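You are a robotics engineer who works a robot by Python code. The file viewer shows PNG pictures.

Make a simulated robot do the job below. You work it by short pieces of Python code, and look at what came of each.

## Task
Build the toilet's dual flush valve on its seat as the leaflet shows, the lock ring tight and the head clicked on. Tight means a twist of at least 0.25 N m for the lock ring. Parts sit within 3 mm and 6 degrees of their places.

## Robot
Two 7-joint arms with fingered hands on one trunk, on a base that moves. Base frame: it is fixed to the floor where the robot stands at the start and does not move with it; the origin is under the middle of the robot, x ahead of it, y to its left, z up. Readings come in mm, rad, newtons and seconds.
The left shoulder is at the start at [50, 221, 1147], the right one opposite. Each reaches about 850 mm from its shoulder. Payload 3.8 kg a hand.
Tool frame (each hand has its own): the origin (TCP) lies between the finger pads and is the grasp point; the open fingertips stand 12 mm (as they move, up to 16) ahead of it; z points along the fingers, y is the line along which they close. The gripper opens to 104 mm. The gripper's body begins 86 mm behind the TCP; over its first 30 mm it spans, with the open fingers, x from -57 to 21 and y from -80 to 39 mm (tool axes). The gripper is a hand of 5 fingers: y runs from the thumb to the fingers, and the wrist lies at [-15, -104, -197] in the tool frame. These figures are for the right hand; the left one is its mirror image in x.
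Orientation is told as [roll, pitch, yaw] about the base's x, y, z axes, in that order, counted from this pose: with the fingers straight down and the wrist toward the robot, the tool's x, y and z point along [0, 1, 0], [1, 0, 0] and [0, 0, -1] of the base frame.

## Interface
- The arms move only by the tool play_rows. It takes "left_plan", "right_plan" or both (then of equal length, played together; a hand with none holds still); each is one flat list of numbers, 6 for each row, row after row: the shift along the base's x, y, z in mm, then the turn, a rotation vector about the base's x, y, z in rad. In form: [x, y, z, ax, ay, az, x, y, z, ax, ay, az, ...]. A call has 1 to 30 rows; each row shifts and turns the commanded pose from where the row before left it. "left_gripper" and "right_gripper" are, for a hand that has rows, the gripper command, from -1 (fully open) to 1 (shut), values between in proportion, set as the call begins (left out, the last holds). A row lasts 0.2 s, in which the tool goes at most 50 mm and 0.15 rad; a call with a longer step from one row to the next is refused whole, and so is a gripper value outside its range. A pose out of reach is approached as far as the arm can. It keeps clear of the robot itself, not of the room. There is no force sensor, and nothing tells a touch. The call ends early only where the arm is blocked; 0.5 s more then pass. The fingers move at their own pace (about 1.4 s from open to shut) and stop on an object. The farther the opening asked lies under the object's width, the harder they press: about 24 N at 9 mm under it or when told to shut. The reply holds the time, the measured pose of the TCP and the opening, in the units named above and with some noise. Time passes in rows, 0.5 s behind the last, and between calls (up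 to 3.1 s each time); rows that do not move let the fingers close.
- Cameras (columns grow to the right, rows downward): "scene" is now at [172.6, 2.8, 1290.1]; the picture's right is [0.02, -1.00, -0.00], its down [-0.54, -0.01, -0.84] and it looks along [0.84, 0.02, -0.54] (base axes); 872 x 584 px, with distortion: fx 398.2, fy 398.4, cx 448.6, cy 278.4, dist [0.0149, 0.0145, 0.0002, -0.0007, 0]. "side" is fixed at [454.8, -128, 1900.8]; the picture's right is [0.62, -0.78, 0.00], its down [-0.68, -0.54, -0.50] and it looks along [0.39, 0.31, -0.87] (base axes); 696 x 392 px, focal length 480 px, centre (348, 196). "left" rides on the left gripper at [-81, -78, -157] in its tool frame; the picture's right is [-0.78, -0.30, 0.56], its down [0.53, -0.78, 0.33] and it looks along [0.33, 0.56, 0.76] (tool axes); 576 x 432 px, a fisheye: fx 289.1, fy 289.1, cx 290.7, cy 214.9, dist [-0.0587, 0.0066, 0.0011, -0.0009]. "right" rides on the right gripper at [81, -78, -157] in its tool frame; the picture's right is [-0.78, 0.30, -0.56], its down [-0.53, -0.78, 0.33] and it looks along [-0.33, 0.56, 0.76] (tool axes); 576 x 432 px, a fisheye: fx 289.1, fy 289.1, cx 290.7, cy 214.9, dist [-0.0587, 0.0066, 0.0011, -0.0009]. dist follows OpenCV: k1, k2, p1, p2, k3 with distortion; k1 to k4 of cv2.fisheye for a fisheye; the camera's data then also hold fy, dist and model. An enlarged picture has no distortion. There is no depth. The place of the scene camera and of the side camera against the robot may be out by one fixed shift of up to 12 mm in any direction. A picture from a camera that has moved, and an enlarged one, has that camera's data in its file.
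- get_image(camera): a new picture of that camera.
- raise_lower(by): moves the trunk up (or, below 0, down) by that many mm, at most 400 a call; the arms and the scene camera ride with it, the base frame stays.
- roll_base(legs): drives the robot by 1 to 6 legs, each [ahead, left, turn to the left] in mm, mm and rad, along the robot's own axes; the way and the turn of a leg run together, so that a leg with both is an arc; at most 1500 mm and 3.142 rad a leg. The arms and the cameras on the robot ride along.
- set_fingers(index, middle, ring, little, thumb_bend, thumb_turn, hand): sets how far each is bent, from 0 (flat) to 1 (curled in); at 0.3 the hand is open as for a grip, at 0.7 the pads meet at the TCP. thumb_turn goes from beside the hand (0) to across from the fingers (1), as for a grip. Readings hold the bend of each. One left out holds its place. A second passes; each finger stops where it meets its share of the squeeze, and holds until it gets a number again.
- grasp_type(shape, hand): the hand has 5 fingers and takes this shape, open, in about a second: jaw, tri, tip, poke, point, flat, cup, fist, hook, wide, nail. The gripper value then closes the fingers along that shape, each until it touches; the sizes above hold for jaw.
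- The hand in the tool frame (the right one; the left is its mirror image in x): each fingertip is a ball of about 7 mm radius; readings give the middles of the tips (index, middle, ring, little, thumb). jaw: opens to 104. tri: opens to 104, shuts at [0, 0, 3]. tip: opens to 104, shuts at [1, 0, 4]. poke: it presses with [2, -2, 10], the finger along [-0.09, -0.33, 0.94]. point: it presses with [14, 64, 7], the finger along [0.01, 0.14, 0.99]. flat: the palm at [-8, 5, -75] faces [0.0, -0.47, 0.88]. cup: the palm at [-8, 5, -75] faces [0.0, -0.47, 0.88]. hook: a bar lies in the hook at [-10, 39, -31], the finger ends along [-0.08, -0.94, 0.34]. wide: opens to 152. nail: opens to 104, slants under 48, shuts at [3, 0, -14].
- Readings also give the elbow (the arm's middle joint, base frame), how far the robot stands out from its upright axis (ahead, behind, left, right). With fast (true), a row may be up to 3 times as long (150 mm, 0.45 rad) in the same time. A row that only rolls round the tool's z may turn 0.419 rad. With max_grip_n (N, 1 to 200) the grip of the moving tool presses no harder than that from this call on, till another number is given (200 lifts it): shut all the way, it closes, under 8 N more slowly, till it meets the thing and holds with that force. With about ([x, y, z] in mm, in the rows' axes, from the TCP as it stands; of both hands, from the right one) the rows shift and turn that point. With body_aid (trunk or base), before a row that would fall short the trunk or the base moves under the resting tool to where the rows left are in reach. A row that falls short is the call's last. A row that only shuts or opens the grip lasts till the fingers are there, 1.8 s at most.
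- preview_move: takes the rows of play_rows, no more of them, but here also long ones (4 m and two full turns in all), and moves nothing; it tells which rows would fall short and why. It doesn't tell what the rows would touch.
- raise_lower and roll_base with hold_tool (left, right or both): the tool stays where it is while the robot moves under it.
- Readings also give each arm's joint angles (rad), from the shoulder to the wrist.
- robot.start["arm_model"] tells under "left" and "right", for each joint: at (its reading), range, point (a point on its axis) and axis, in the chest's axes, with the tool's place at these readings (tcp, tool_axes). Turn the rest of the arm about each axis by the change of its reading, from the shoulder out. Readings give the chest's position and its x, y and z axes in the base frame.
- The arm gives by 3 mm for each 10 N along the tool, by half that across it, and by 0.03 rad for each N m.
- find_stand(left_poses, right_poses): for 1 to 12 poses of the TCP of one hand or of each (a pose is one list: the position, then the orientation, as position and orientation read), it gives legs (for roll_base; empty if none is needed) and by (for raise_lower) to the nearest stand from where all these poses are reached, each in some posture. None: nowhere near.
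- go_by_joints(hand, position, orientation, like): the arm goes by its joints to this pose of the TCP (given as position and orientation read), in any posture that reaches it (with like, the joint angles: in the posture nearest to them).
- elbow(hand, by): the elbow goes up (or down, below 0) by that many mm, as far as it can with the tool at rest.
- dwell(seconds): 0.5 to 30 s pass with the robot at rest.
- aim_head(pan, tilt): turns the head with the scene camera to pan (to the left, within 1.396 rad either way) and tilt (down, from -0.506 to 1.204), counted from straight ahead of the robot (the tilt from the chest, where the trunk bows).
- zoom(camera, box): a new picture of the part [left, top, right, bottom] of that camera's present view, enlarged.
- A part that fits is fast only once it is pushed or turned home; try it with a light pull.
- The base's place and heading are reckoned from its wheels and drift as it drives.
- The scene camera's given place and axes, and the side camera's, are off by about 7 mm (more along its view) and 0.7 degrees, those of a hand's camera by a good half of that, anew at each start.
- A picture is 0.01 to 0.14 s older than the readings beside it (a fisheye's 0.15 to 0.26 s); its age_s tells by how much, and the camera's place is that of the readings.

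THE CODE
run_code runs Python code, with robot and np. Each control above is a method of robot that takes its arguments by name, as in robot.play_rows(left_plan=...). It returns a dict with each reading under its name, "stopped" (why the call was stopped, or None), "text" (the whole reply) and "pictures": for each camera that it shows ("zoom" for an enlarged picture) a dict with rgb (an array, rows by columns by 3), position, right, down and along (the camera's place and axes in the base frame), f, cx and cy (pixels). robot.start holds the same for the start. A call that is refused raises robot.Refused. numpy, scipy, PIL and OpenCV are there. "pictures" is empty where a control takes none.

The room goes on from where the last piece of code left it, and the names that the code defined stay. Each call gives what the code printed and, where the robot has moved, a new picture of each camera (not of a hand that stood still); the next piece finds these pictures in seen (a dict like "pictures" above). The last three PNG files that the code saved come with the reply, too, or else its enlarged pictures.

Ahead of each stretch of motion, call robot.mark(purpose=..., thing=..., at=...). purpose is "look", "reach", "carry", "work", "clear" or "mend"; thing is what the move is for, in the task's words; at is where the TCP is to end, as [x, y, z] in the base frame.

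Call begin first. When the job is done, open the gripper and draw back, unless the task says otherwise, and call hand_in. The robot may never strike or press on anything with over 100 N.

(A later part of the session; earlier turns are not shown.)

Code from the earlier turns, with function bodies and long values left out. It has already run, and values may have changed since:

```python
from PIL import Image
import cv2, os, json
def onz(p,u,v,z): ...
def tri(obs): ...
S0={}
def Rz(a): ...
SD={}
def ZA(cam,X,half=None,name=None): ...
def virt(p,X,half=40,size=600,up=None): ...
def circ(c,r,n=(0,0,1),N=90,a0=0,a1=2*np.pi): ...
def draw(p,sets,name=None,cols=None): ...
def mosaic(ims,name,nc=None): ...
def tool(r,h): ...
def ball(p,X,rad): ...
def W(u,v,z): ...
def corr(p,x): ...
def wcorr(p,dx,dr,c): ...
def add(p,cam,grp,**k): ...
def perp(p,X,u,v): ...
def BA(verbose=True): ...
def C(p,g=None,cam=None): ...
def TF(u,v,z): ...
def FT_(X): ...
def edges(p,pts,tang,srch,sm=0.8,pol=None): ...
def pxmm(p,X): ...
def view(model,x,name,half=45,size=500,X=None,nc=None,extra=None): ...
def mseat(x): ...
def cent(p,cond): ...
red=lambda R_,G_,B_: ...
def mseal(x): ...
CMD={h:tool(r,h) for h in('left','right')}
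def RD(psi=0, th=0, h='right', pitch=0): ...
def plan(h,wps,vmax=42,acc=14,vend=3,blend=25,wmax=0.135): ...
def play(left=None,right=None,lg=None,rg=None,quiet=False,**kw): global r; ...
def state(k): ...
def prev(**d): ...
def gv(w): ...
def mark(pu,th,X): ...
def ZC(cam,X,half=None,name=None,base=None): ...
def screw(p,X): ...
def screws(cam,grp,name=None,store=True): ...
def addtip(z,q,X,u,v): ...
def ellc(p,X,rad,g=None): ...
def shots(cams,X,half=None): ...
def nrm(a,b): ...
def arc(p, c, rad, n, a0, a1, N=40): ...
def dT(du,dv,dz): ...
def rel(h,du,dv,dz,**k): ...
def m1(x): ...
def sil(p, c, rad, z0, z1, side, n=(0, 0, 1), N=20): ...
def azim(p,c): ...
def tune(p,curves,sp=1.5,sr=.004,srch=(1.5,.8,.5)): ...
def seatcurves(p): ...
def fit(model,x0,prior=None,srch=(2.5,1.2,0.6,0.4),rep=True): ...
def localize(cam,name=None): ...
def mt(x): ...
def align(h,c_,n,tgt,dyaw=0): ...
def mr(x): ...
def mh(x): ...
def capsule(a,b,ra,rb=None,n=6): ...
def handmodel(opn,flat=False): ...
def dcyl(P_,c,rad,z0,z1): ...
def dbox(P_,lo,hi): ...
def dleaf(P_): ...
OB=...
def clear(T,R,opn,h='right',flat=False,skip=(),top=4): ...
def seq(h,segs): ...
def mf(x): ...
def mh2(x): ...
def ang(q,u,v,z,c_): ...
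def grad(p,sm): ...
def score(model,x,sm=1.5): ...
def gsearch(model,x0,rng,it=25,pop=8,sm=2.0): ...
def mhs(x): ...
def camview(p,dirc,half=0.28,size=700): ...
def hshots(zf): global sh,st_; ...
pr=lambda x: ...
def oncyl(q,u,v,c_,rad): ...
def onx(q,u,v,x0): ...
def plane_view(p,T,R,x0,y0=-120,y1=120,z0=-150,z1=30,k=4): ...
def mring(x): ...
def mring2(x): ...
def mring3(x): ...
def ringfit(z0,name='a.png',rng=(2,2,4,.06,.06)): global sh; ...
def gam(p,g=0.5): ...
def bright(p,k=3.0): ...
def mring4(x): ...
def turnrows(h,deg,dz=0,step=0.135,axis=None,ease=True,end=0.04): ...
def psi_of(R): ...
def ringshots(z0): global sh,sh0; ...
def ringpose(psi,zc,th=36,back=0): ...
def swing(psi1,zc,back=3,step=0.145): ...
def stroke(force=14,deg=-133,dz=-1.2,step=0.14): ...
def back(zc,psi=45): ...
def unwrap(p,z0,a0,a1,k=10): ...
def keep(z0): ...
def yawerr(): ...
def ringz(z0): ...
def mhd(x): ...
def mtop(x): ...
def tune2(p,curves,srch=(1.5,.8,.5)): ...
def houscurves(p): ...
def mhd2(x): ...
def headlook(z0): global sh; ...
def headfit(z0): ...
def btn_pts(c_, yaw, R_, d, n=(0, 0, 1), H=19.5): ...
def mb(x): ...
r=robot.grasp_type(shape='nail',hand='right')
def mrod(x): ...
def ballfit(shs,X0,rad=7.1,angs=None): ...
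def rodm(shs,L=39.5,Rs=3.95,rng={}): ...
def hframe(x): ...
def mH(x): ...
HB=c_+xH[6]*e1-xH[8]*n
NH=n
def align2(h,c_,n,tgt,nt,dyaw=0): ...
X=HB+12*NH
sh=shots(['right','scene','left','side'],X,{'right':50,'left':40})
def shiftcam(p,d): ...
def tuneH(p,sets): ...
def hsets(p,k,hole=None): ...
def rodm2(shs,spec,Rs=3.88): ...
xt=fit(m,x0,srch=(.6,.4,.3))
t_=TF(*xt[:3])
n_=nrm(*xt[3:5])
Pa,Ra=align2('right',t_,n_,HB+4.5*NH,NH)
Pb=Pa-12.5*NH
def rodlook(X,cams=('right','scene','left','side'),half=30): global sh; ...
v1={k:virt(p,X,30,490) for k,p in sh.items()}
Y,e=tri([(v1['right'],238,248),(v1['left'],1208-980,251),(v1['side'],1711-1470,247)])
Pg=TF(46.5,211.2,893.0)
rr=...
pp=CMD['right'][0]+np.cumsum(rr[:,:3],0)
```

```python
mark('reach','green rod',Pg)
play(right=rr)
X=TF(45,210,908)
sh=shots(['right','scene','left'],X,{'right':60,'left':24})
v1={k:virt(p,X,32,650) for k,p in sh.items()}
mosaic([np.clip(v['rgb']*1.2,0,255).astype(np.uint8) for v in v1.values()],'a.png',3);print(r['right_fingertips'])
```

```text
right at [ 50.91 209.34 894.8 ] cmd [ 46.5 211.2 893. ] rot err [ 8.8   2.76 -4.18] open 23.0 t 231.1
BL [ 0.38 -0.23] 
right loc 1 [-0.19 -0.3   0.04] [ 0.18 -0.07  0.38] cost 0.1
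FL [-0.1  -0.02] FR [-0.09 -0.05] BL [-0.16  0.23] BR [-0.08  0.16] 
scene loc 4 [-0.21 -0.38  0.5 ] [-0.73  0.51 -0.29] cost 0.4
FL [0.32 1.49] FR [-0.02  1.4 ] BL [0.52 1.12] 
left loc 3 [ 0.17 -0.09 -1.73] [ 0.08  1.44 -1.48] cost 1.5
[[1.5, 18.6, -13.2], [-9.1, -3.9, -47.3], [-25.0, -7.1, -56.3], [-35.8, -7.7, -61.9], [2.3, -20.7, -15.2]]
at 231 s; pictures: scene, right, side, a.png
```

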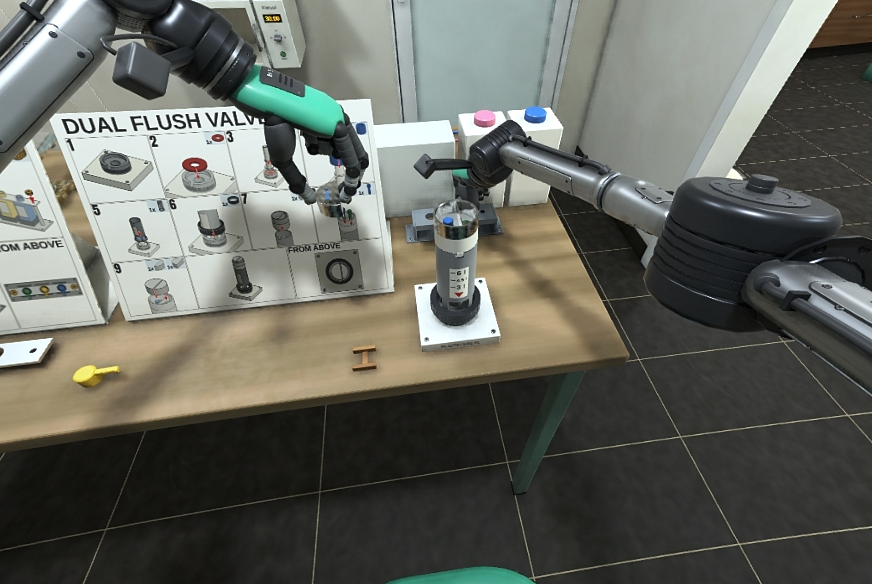

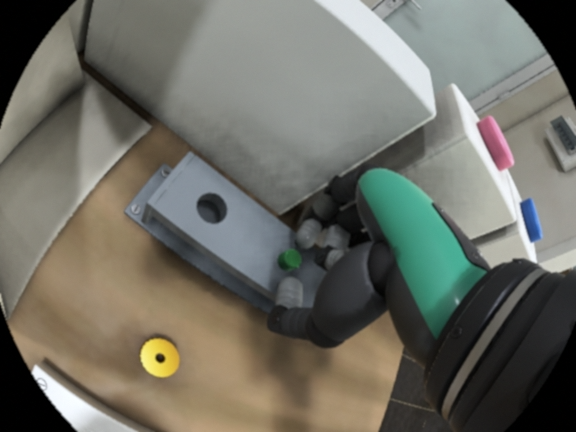

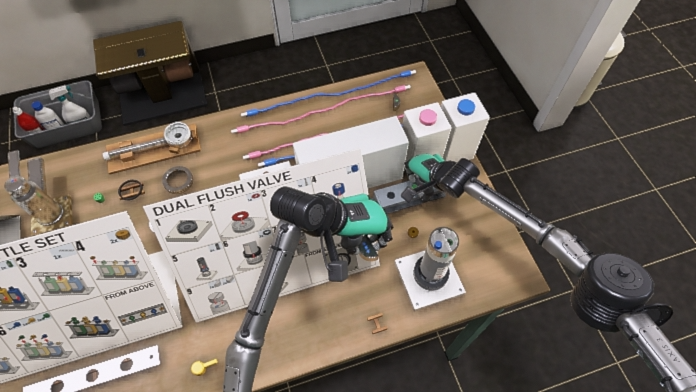

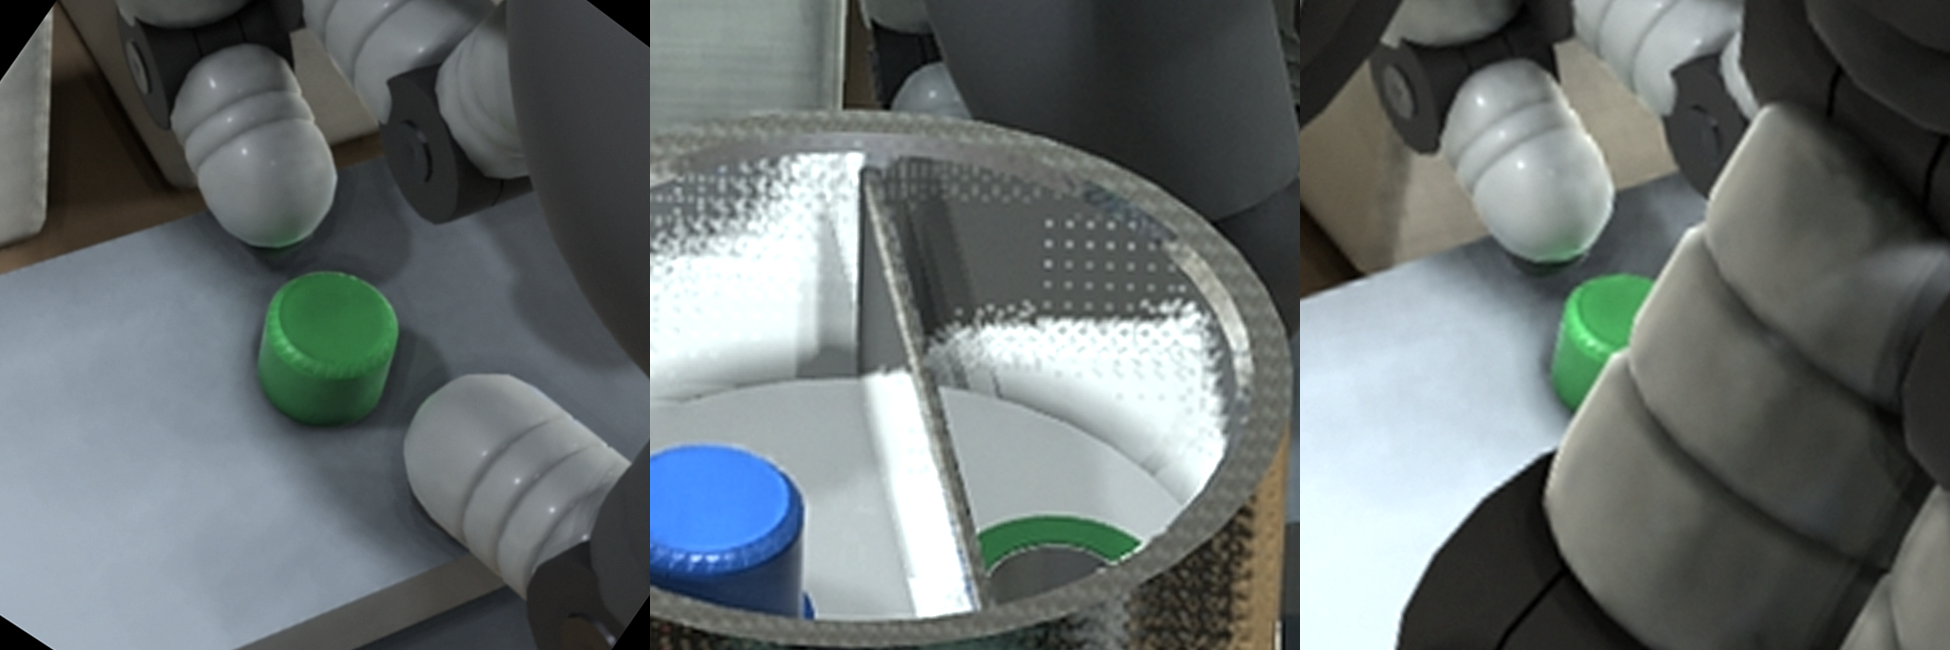

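```python
p=v1['right']
for z in(909.5,911):
    a,b=FT_(onz(p,268,181,z)),FT_(onz(p,472,442,z));print(z,a,b,(a+b)/2)
print('rod',FT_(onz(p,333,322,910)))
Y,e=tri([(p,268,181),(v1['left'],1548-1300,197)]);print('idx',FT_(Y),e)
print(tool(r,'right')[0]-CMD['right'][0], r['right_joint angles'],r['chest position'])
Xq=TF(45,255,945)
s3=shots(['right','left','side'],Xq,{'right':80,'left':40})
mosaic([np.clip(virt(p,Xq,60,650)['rgb']*1.3,0,255).astype(np.uint8) for p in s3.values()],'a.png',3)
```

```text
909.5 [ 47.39 227.58 909.5 ] [ 50.92 191.67 909.5 ] [ 49.15 209.62 909.5 ]
911 [ 46.66 226.5  911.  ] [ 50.14 190.96 911.  ] [ 48.4  208.73 911.  ]
rod [ 44.96 208.84 910.  ]
idx [ 47.32 227.45 909.66] [0.0, 0.0]
[ 2.73 -3.93  1.8 ] [1.288, 0.183, -1.443, 0.602, 1.044, -0.738, 0.476] [507.6, -407.4, 1262.6]
BL [ 0.38 -0.23] 
right loc 1 [-0.19 -0.31  0.04] [ 0.18 -0.07  0.38] cost 0.1
FL [0.32 1.49] FR [-0.02  1.4 ] BL [0.53 1.11] 
left loc 3 [ 0.16 -0.09 -1.75] [ 0.07  1.45 -1.48] cost 1.5
FL [-0.17 -0.3 ] FR [-0.2  -0.29] BL [-0.1  -0.09] 
side loc 3 [ 0.03 -0.11  0.06] [ 0.11  0.02 -0.08] cost 1.1
at 231 s; pictures: a.png
```

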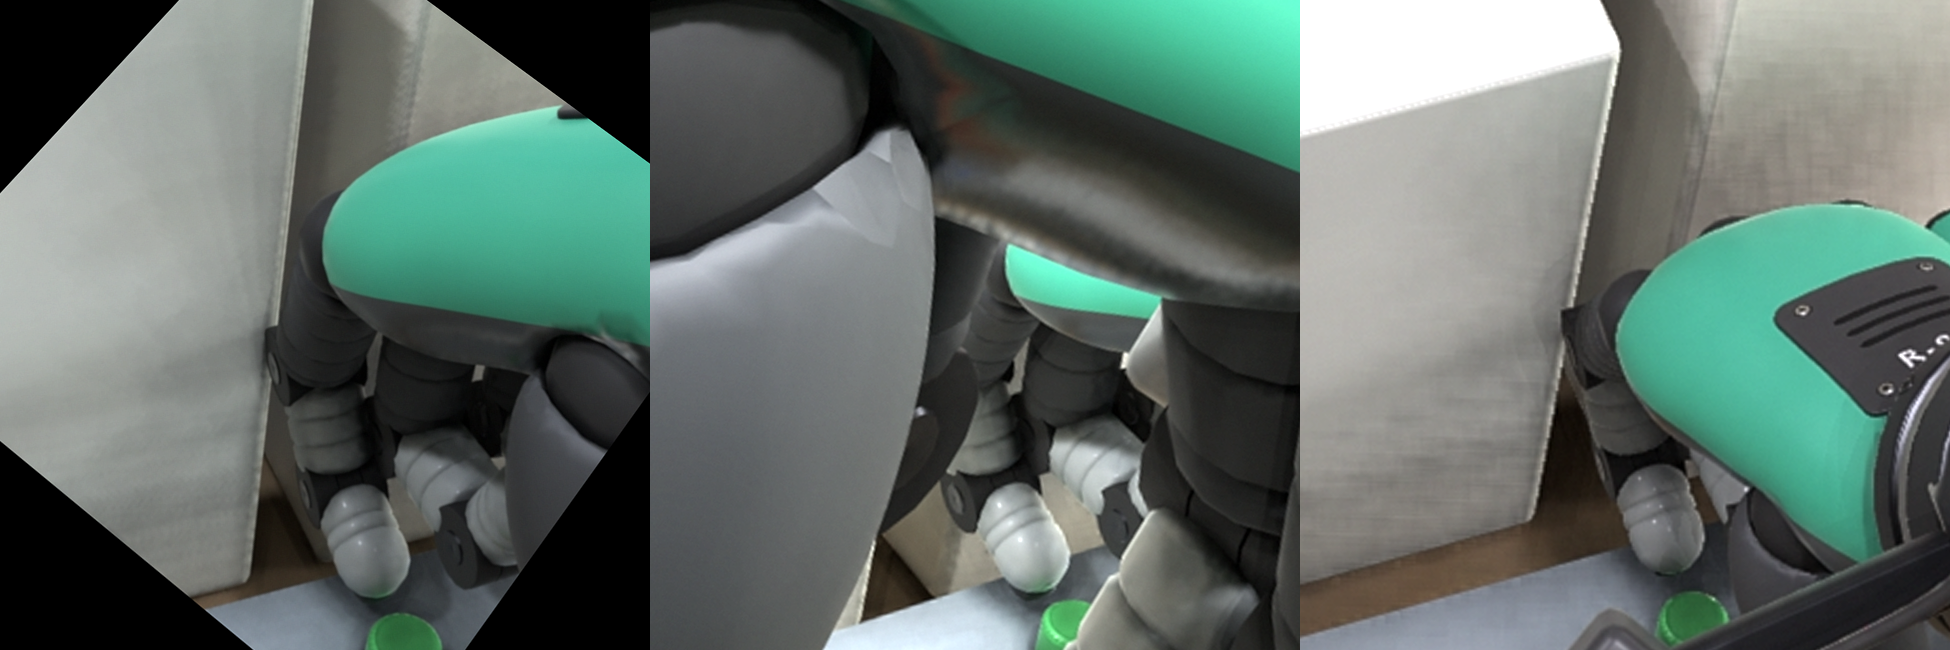

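```python
w={k:virt(p,Xq,60,650) for k,p in s3.items()}
for n,o in {'box bottom corner':dict(right=(247,582),side=(1530-1300,520)),'knuckle hub':dict(right=(275,371),side=(1574-1300,347)),'dip hub':dict(right=(308,497),left=(957-650,496))}.items():
    Y,e=tri([(w[k],*uv) for k,uv in o.items()]);print(n,FT_(Y),e)
print(FT_(onz(w['right'],247,582,860.5)),FT_(onz(w['side'],230,520,860.5)))
Xq2=TF(35,258,945)
s4=shots(['right','side'],Xq2,{'right':30,'side':30})
mosaic([np.clip(virt(p,Xq2,25,900)['rgb']*1.8,0,255).astype(np.uint8) for p in s4.values()],'a.png',2)
```

```text
box bottom corner [ 42.21 271.99 851.91] [0.2, 0.2]
knuckle hub [ 39.54 262.75 928.84] [0.1, 0.1]
dip hub [ 40.66 244.36 912.29] [0.7, 0.7]
[ 39.55 265.71 860.5 ] [ 39.37 267.26 860.5 ]
BL [ 0.38 -0.23] 
right loc 1 [-0.19 -0.31  0.04] [ 0.18 -0.07  0.38] cost 0.1
FL [-0.17 -0.3 ] FR [-0.2  -0.29] BL [-0.1  -0.09] 
side loc 3 [ 0.03 -0.11  0.06] [ 0.11  0.02 -0.08] cost 1.1
at 231 s; pictures: a.png
```

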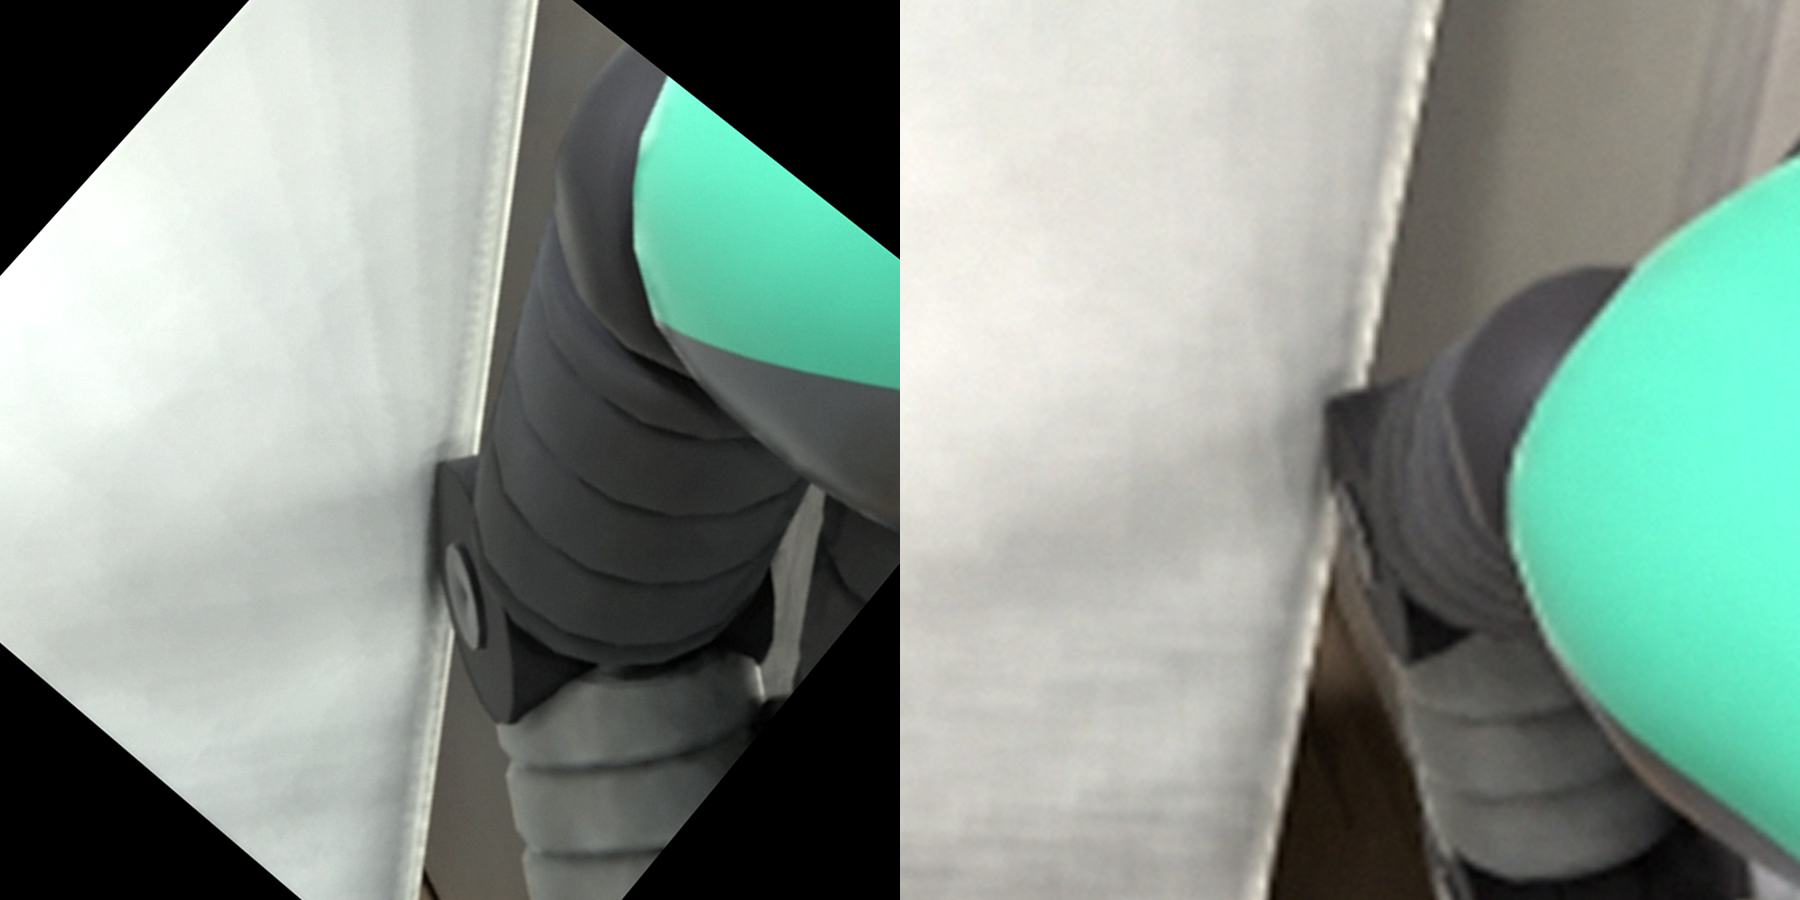

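```python
print(type(SD),list(SD) if isinstance(SD,dict) else None, list(S0))
now=robot.get_image(camera='side')['pictures']['side']['rgb'].astype(float);st0=robot.start['pictures']['side']['rgb'].astype(float)
crop=lambda a:cv2.resize(a[70:220,280:510].astype(np.uint8),None,fx=4,fy=4,interpolation=cv2.INTER_CUBIC)
d=np.clip(128+2*(now-st0),0,255)
mosaic([crop(st0),crop(now),crop(d)],'a.png',2)
```

```text
<class 'dict'> ['seat', 'seal', 'head', 'bb', 'ring', 'hous', 'flt', 'tube', 'rods', 'gb'] ['sc', 'sd', 'sd2', 'L', 'R', 'sd3']
at 231 s; pictures: a.png
```

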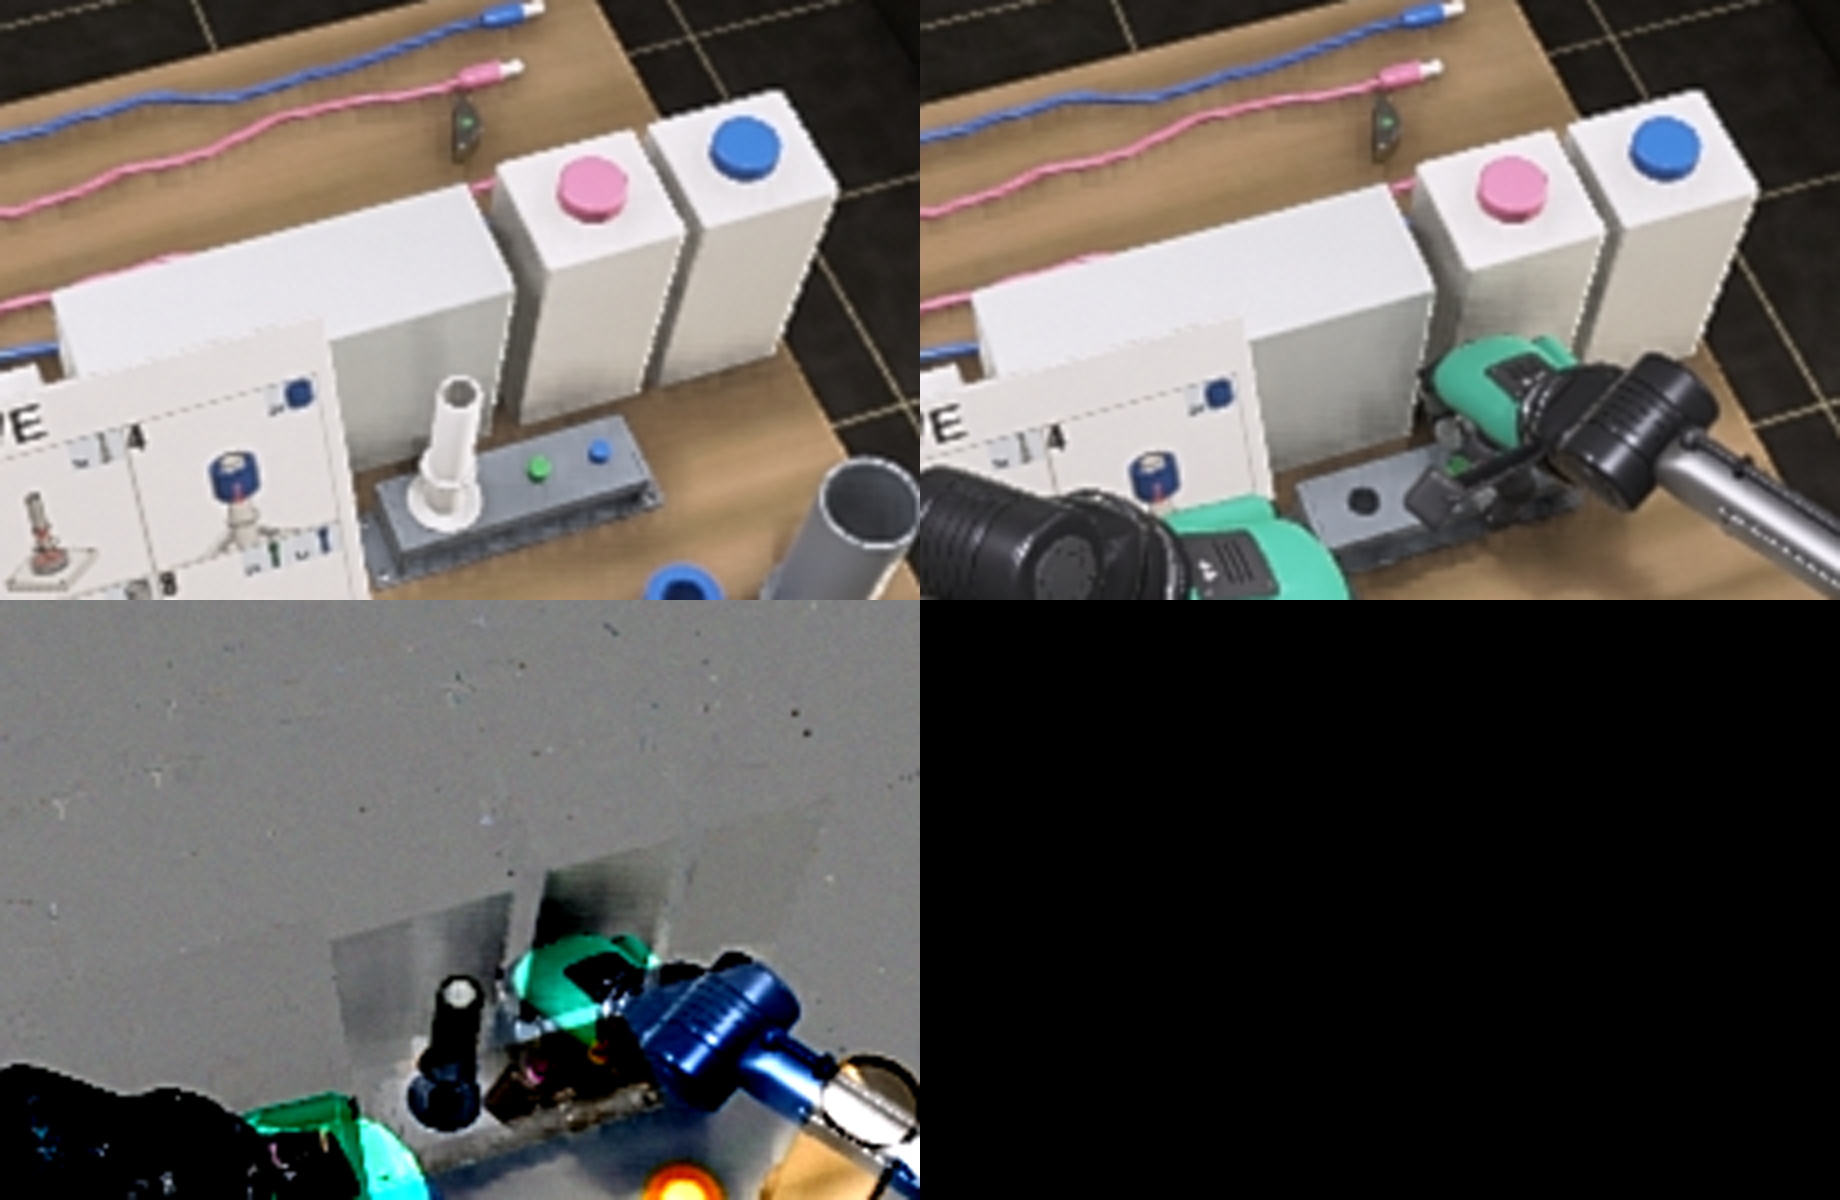

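```python
Pg=CMD['right'][0]+dT(-1.5,-3.5,-1.2);mark('reach','green rod',Pg)
play(right=plan('right',[(Pg,None)],vmax=3,acc=2,vend=1.5))
sh=shots(['right','left'],X,{'right':60,'left':24})
v1={k:virt(p,X,32,650) for k,p in sh.items()}
s4=shots(['right'],Xq2,{'right':30})
mosaic([np.clip(v['rgb']*1.2,0,255).astype(np.uint8) for v in v1.values()]+[np.clip(virt(s4['right'],Xq2,25,650)['rgb']*1.6,0,255).astype(np.uint8)],'a.png',3);print(r['right_fingertips'])
```

```text
right at [ 50.06 208.45 892.6 ] cmd [ 45.  207.7 891.8] rot err [ 7.64  4.65 -7.17] open 24.4 t 231.8
BL [ 0.3  -1.45] 
right loc 1 [-0.07 -0.8   0.8 ] [0.9  0.67 0.74] cost 0.5
FL [0.62 1.18] FR [0.84 1.11] BL [0.52 1.27] 
left loc 3 [ 0.83 -0.27 -0.02] [-0.43  1.12  0.4 ] cost 0.7
BL [ 0.3  -1.45] 
right loc 1 [-0.07 -0.8   0.8 ] [0.9  0.67 0.74] cost 0.5
[[2.3, 18.9, -13.7], [-9.1, -3.9, -47.3], [-25.0, -7.1, -56.3], [-35.8, -7.7, -61.9], [2.3, -20.7, -15.2]]
at 232 s; pictures: scene, side, a.png
```

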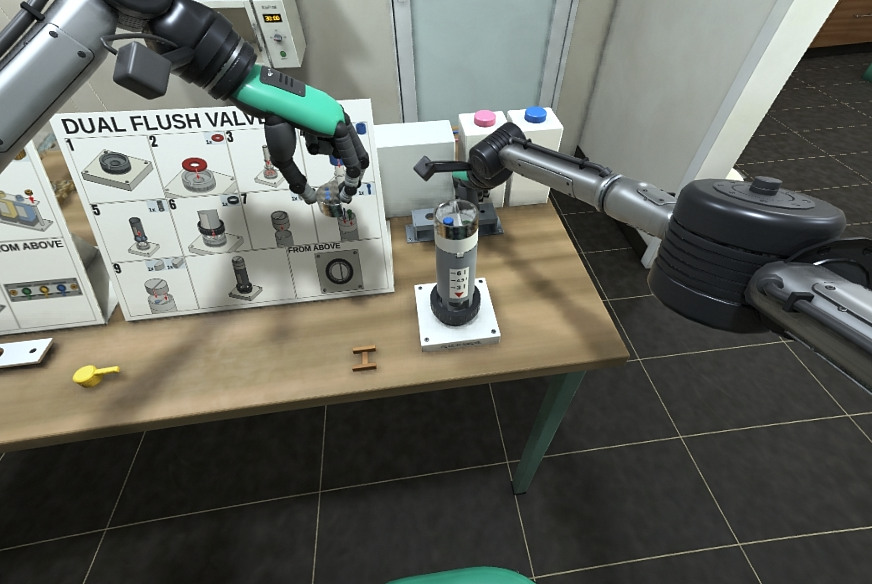

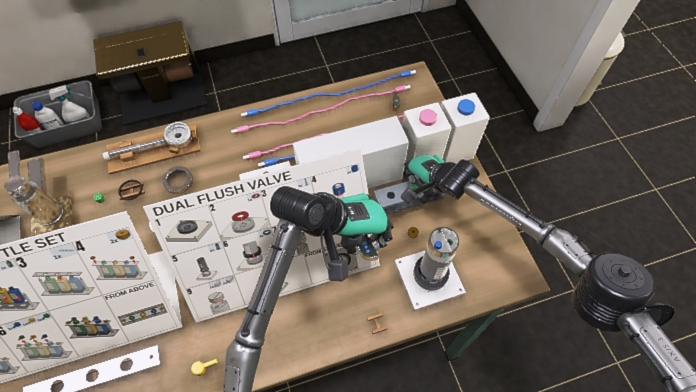

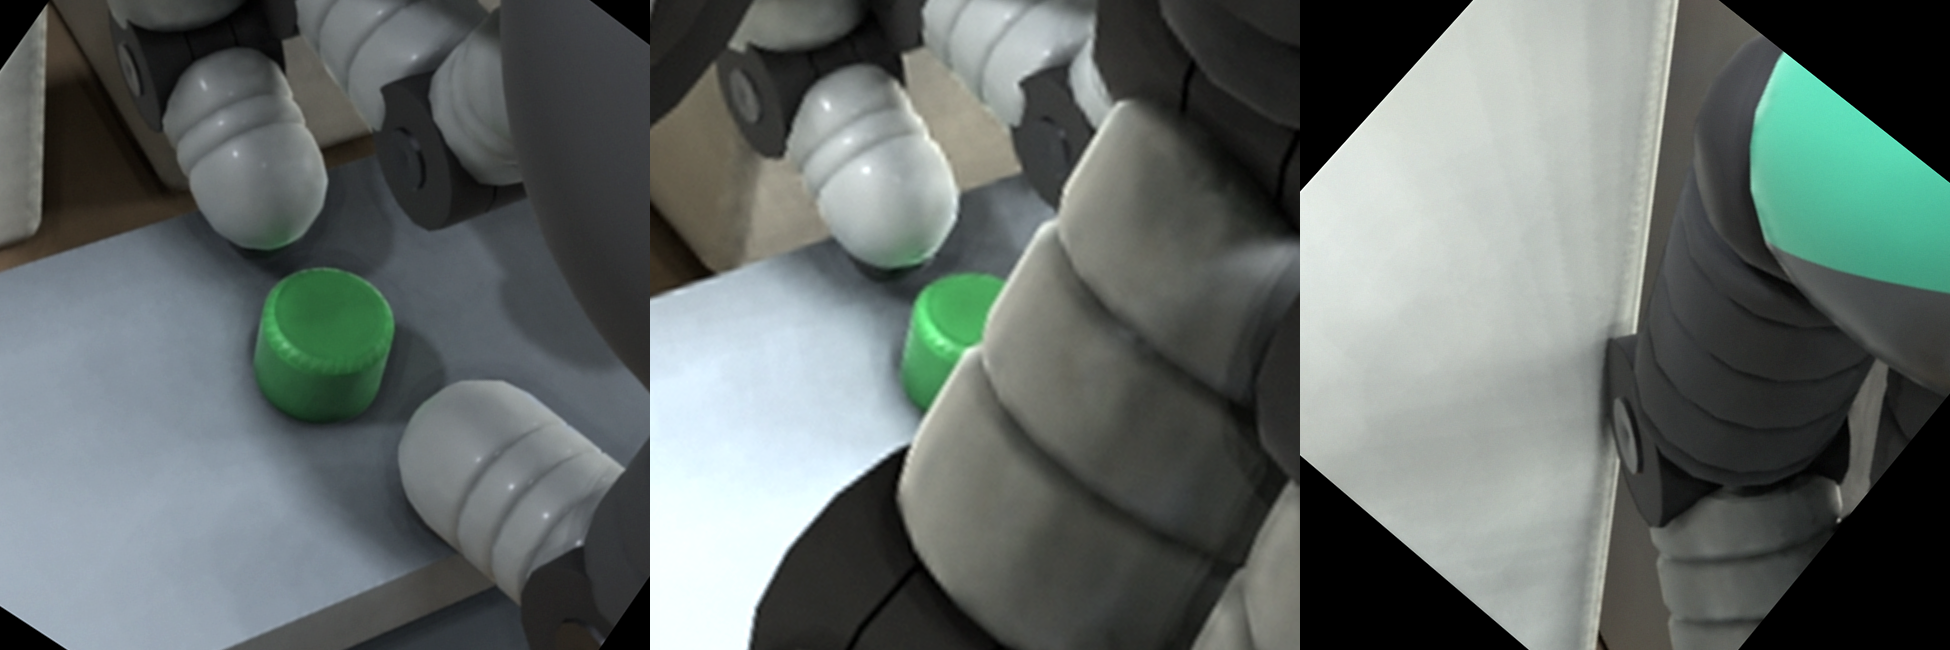

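```python
Pg=TF(44.8,208.3,892.3);mark('mend','green rod',Pg)
play(right=plan('right',[(Pg,RD(-1))],vmax=3,acc=2,vend=1.5,wmax=.05))
sh=shots(['right','left'],X,{'right':60,'left':24})
v1={k:virt(p,X,32,650) for k,p in sh.items()}
s4=shots(['right'],Xq2,{'right':30})
mosaic([np.clip(v['rgb']*1.2,0,255).astype(np.uint8) for v in v1.values()]+[np.clip(virt(s4['right'],Xq2,25,650)['rgb']*1.6,0,255).astype(np.uint8)],'a.png',3);print(r['right_fingertips'])
```

```text
right at [ 47.36 208.04 893.8 ] cmd [ 44.8 208.3 892.3] rot err [ 1.93 -4.03  1.52] open 25.8 t 233.1
BL [ 0.42 -2.31] 
right loc 1 [-0.24 -1.21  1.23] [1.52 0.87 1.15] cost 1.3
FL [-0.28 -0.11] FR [-0.58 -0.19] BL [-0.33 -0.33] 
left loc 3 [-0.17  0.   -0.54] [ 0.38 -0.78 -0.3 ] cost 0.3
BL [ 0.42 -2.31] 
right loc 1 [-0.23 -1.21  1.23] [1.52 0.87 1.14] cost 1.3
[[2.4, 20.9, -13.8], [-9.1, -3.9, -47.3], [-25.0, -7.1, -56.3], [-35.8, -7.7, -61.9], [1.6, -19.0, -15.2]]
at 233 s; pictures: scene, right, side, a.png
```

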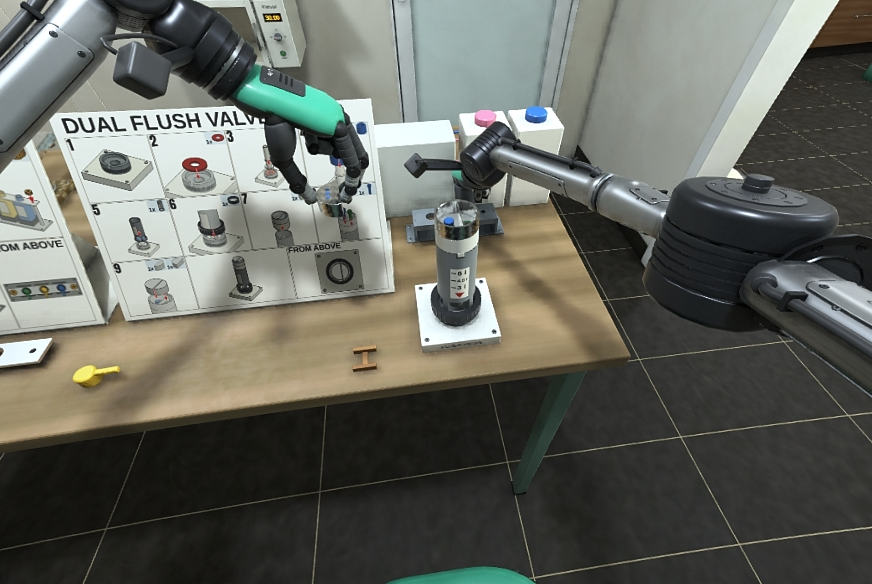

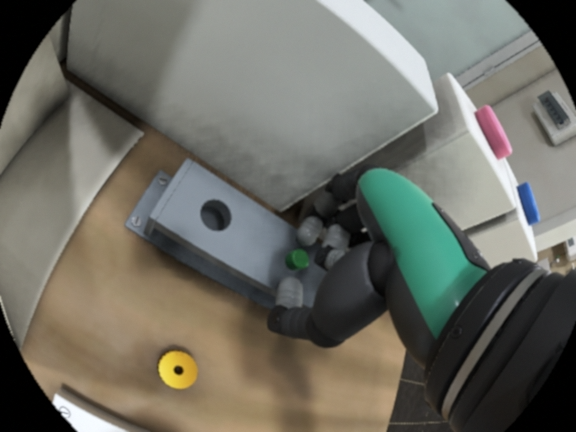

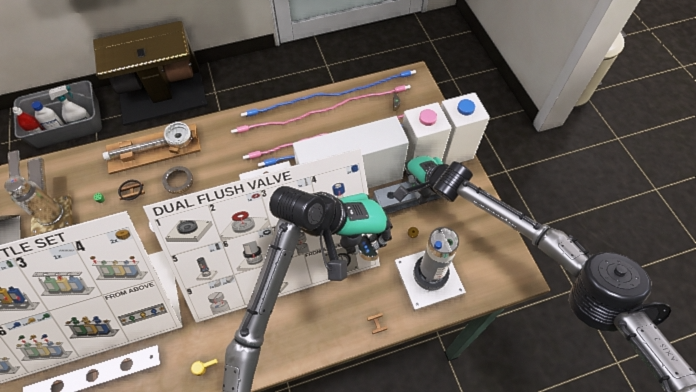

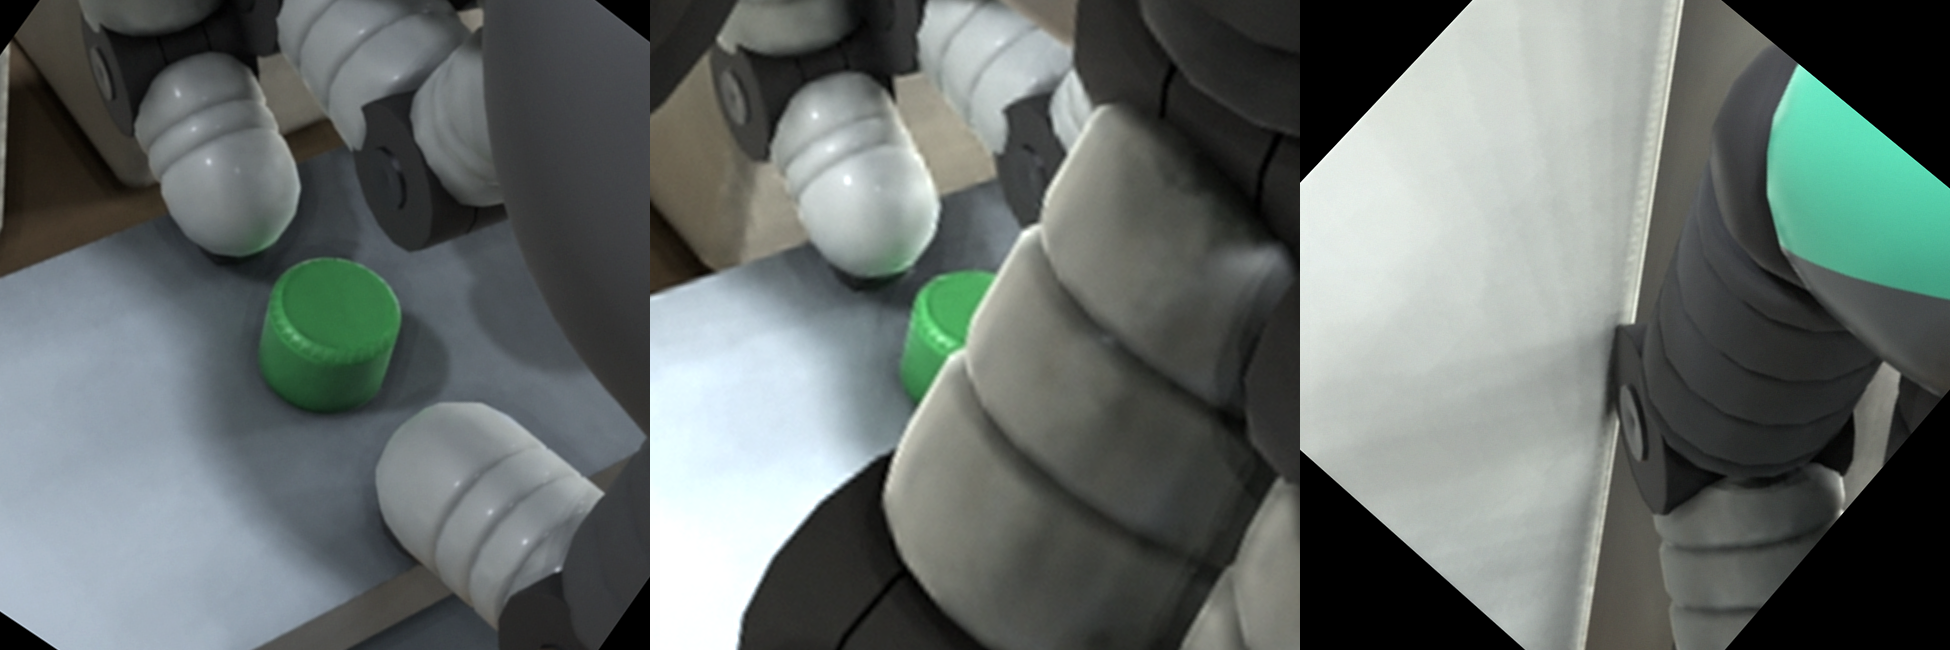

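```python
p=v1['right']
Y,e=tri([(p,231,189),(v1['left'],869-650,210)]);print('idx',FT_(Y),e)
Yr=FT_(onz(p,335,308,910));z=FT_(Y)[2]
a,b=FT_(onz(p,231,189,z)),FT_(onz(p,445,471,z+.3));print(a,b,(a+b)/2,'rod',Yr)
d=Yr-(a+b)/2;print(d)
d=np.clip(d,-1.6,1.6)
Pg=CMD['right'][0]+dT(d[0]*.8,d[1]*.7,-1.0);mark('reach','green rod',Pg)
play(right=plan('right',[(Pg,None)],vmax=2,acc=2,vend=1.5))
play(right=np.zeros((1,6)),rg=1,max_grip_n=6)
sh=shots(['right','left'],X,{'right':60,'left':24})
v1={k:virt(p,X,32,650) for k,p in sh.items()}
s4=shots(['right'],Xq2,{'right':30})
mosaic([np.clip(v['rgb']*1.2,0,255).astype(np.uint8) for v in v1.values()]+[np.clip(virt(s4['right'],Xq2,25,650)['rgb']*1.6,0,255).astype(np.uint8)],'a.png',3);print(r['right_fingertips'])
```

```text
idx [ 48.57 232.43 903.14] [0.1, 0.1]
[ 48.64 232.33 903.14] [ 48.35 192.35 903.44] [ 48.49 212.34 903.29] rod [ 45.93 210.19 910.  ]
[-2.57 -2.14  6.71]
right at [ 44.55 206.86 894.  ] cmd [ 43.52 207.18 891.3 ] rot err [-0.1  -6.    1.53] open 23.9 t 233.8
right at [ 45.64 207.19 894.6 ] cmd [ 43.52 207.18 891.3 ] rot err [-0.1  -6.    1.53] open 12.3 t 235.3
BL [-0.37 -0.38] 
right loc 1 [ 0.23 -0.    0.34] [ 0.24  0.39 -0.16] cost 0.1
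FL [-0.38  0.55] FR [-0.83  0.54] BL [-0.47  0.2 ] 
left loc 3 [-0.11 -0.13 -1.07] [ 1.05 -0.13 -0.22] cost 0.6
BL [-0.37 -0.39] 
right loc 1 [ 0.23 -0.01  0.34] [ 0.24  0.39 -0.16] cost 0.1
[[3.3, 12.7, -14.1], [-9.4, -3.9, -48.0], [-25.0, -7.1, -56.3], [-36.2, -7.8, -63.9], [3.0, -12.6, -16.1]]
at 235 s; pictures: scene, right, side, a.png
```

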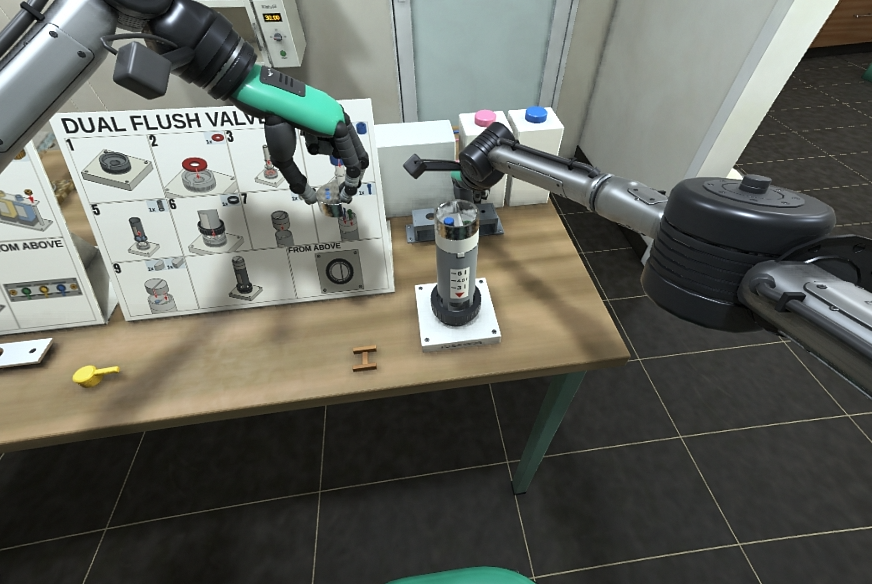

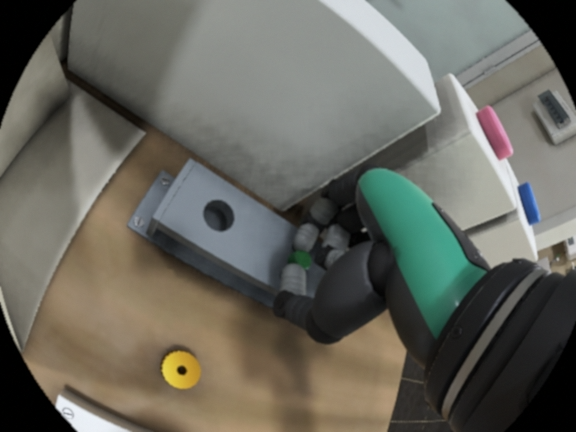

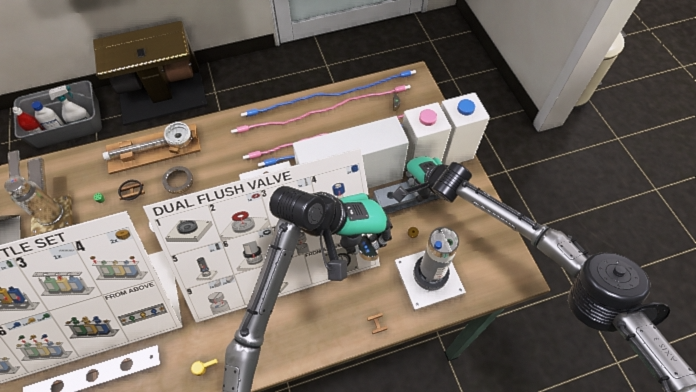

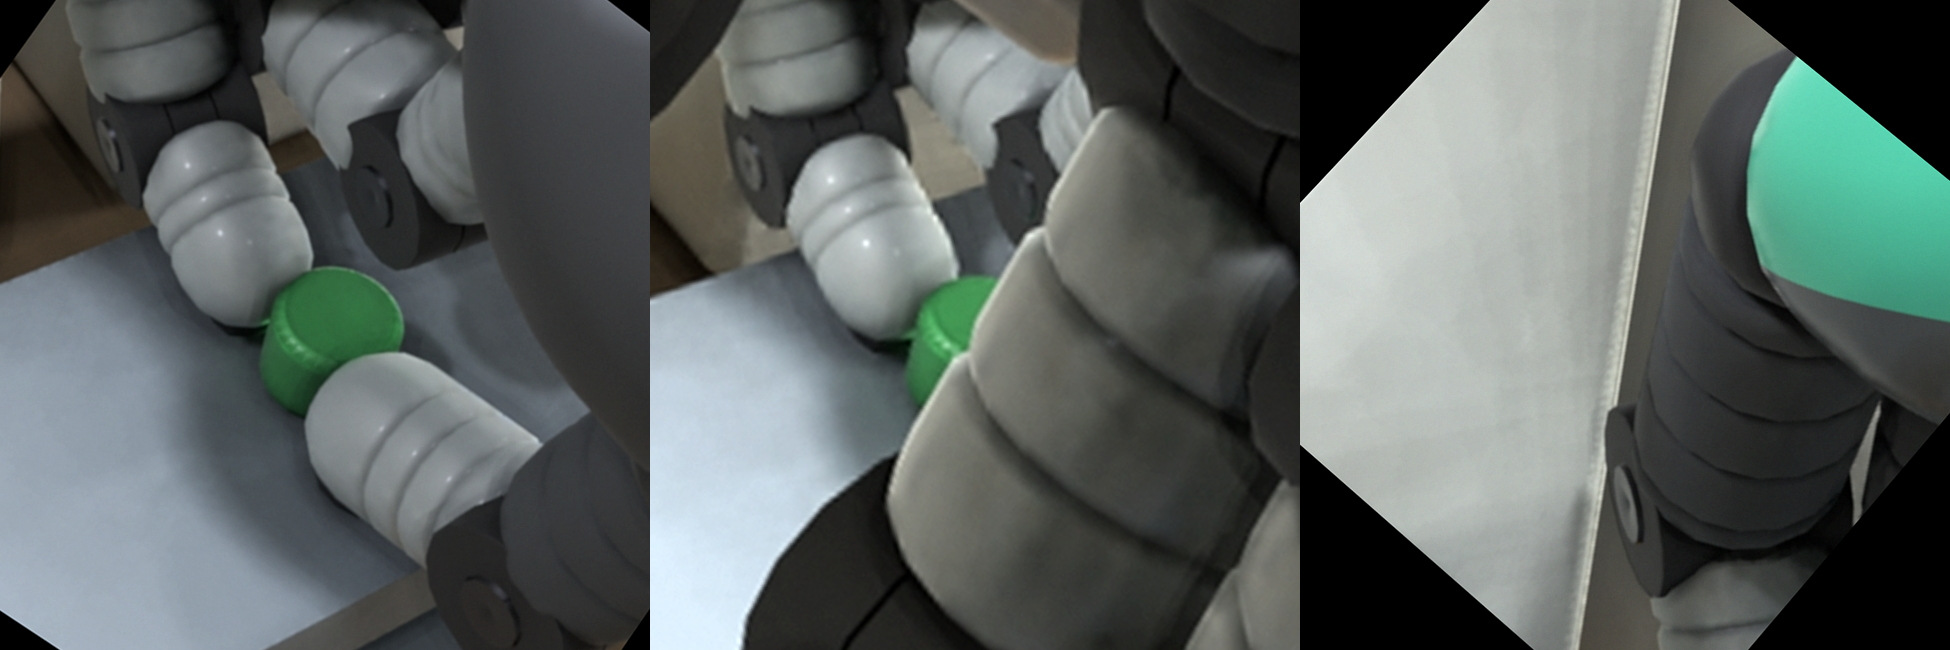

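```python
p=v1['right']
Yr=FT_(onz(p,339,318,910))
for z in(908.8,909.8):
    a,b=FT_(onz(p,243,259,z)),FT_(onz(p,374,421,z+.3));print(a,b,(a+b)/2,'rod',Yr,'d',Yr-(a+b)/2)
print(r['right_opening'])
```

```text
[ 41.77 220.22 908.8 ] [ 42.12 197.75 909.1 ] [ 41.95 208.99 908.95] rod [ 45.57 208.97 910.  ] d [ 3.62 -0.02  1.05]
[ 41.21 219.6  909.8 ] [ 41.56 197.28 910.1 ] [ 41.39 208.44 909.95] rod [ 45.57 208.97 910.  ] d [4.18 0.53 0.05]
12.3
at 235 s; pictures: none, as the robot has not moved
```

```python
Pg=TF(46.9,208.2,891.8);mark('mend','green rod',Pg)
play(right=np.r_[np.zeros((1,6)),plan('right',[(Pg,None)],vmax=2,acc=2,vend=1.5)],rg=gv(19))
sh=shots(['right'],X,{'right':60});p=virt(sh['right'],X,32,650);Image.fromarray(np.clip(p['rgb']*1.2,0,255).astype(np.uint8)).save('a.png')
```

```text
right at [ 47.41 207.96 893.3 ] cmd [ 46.9 208.2 891.8] rot err [-0.1  -6.    1.53] open 18.6 t 237.0
BL [-0.16 -0.16] 
right loc 1 [0.09 0.   0.14] [ 0.1   0.16 -0.07] cost 0.0
at 237 s; pictures: scene, right, side, a.png
```

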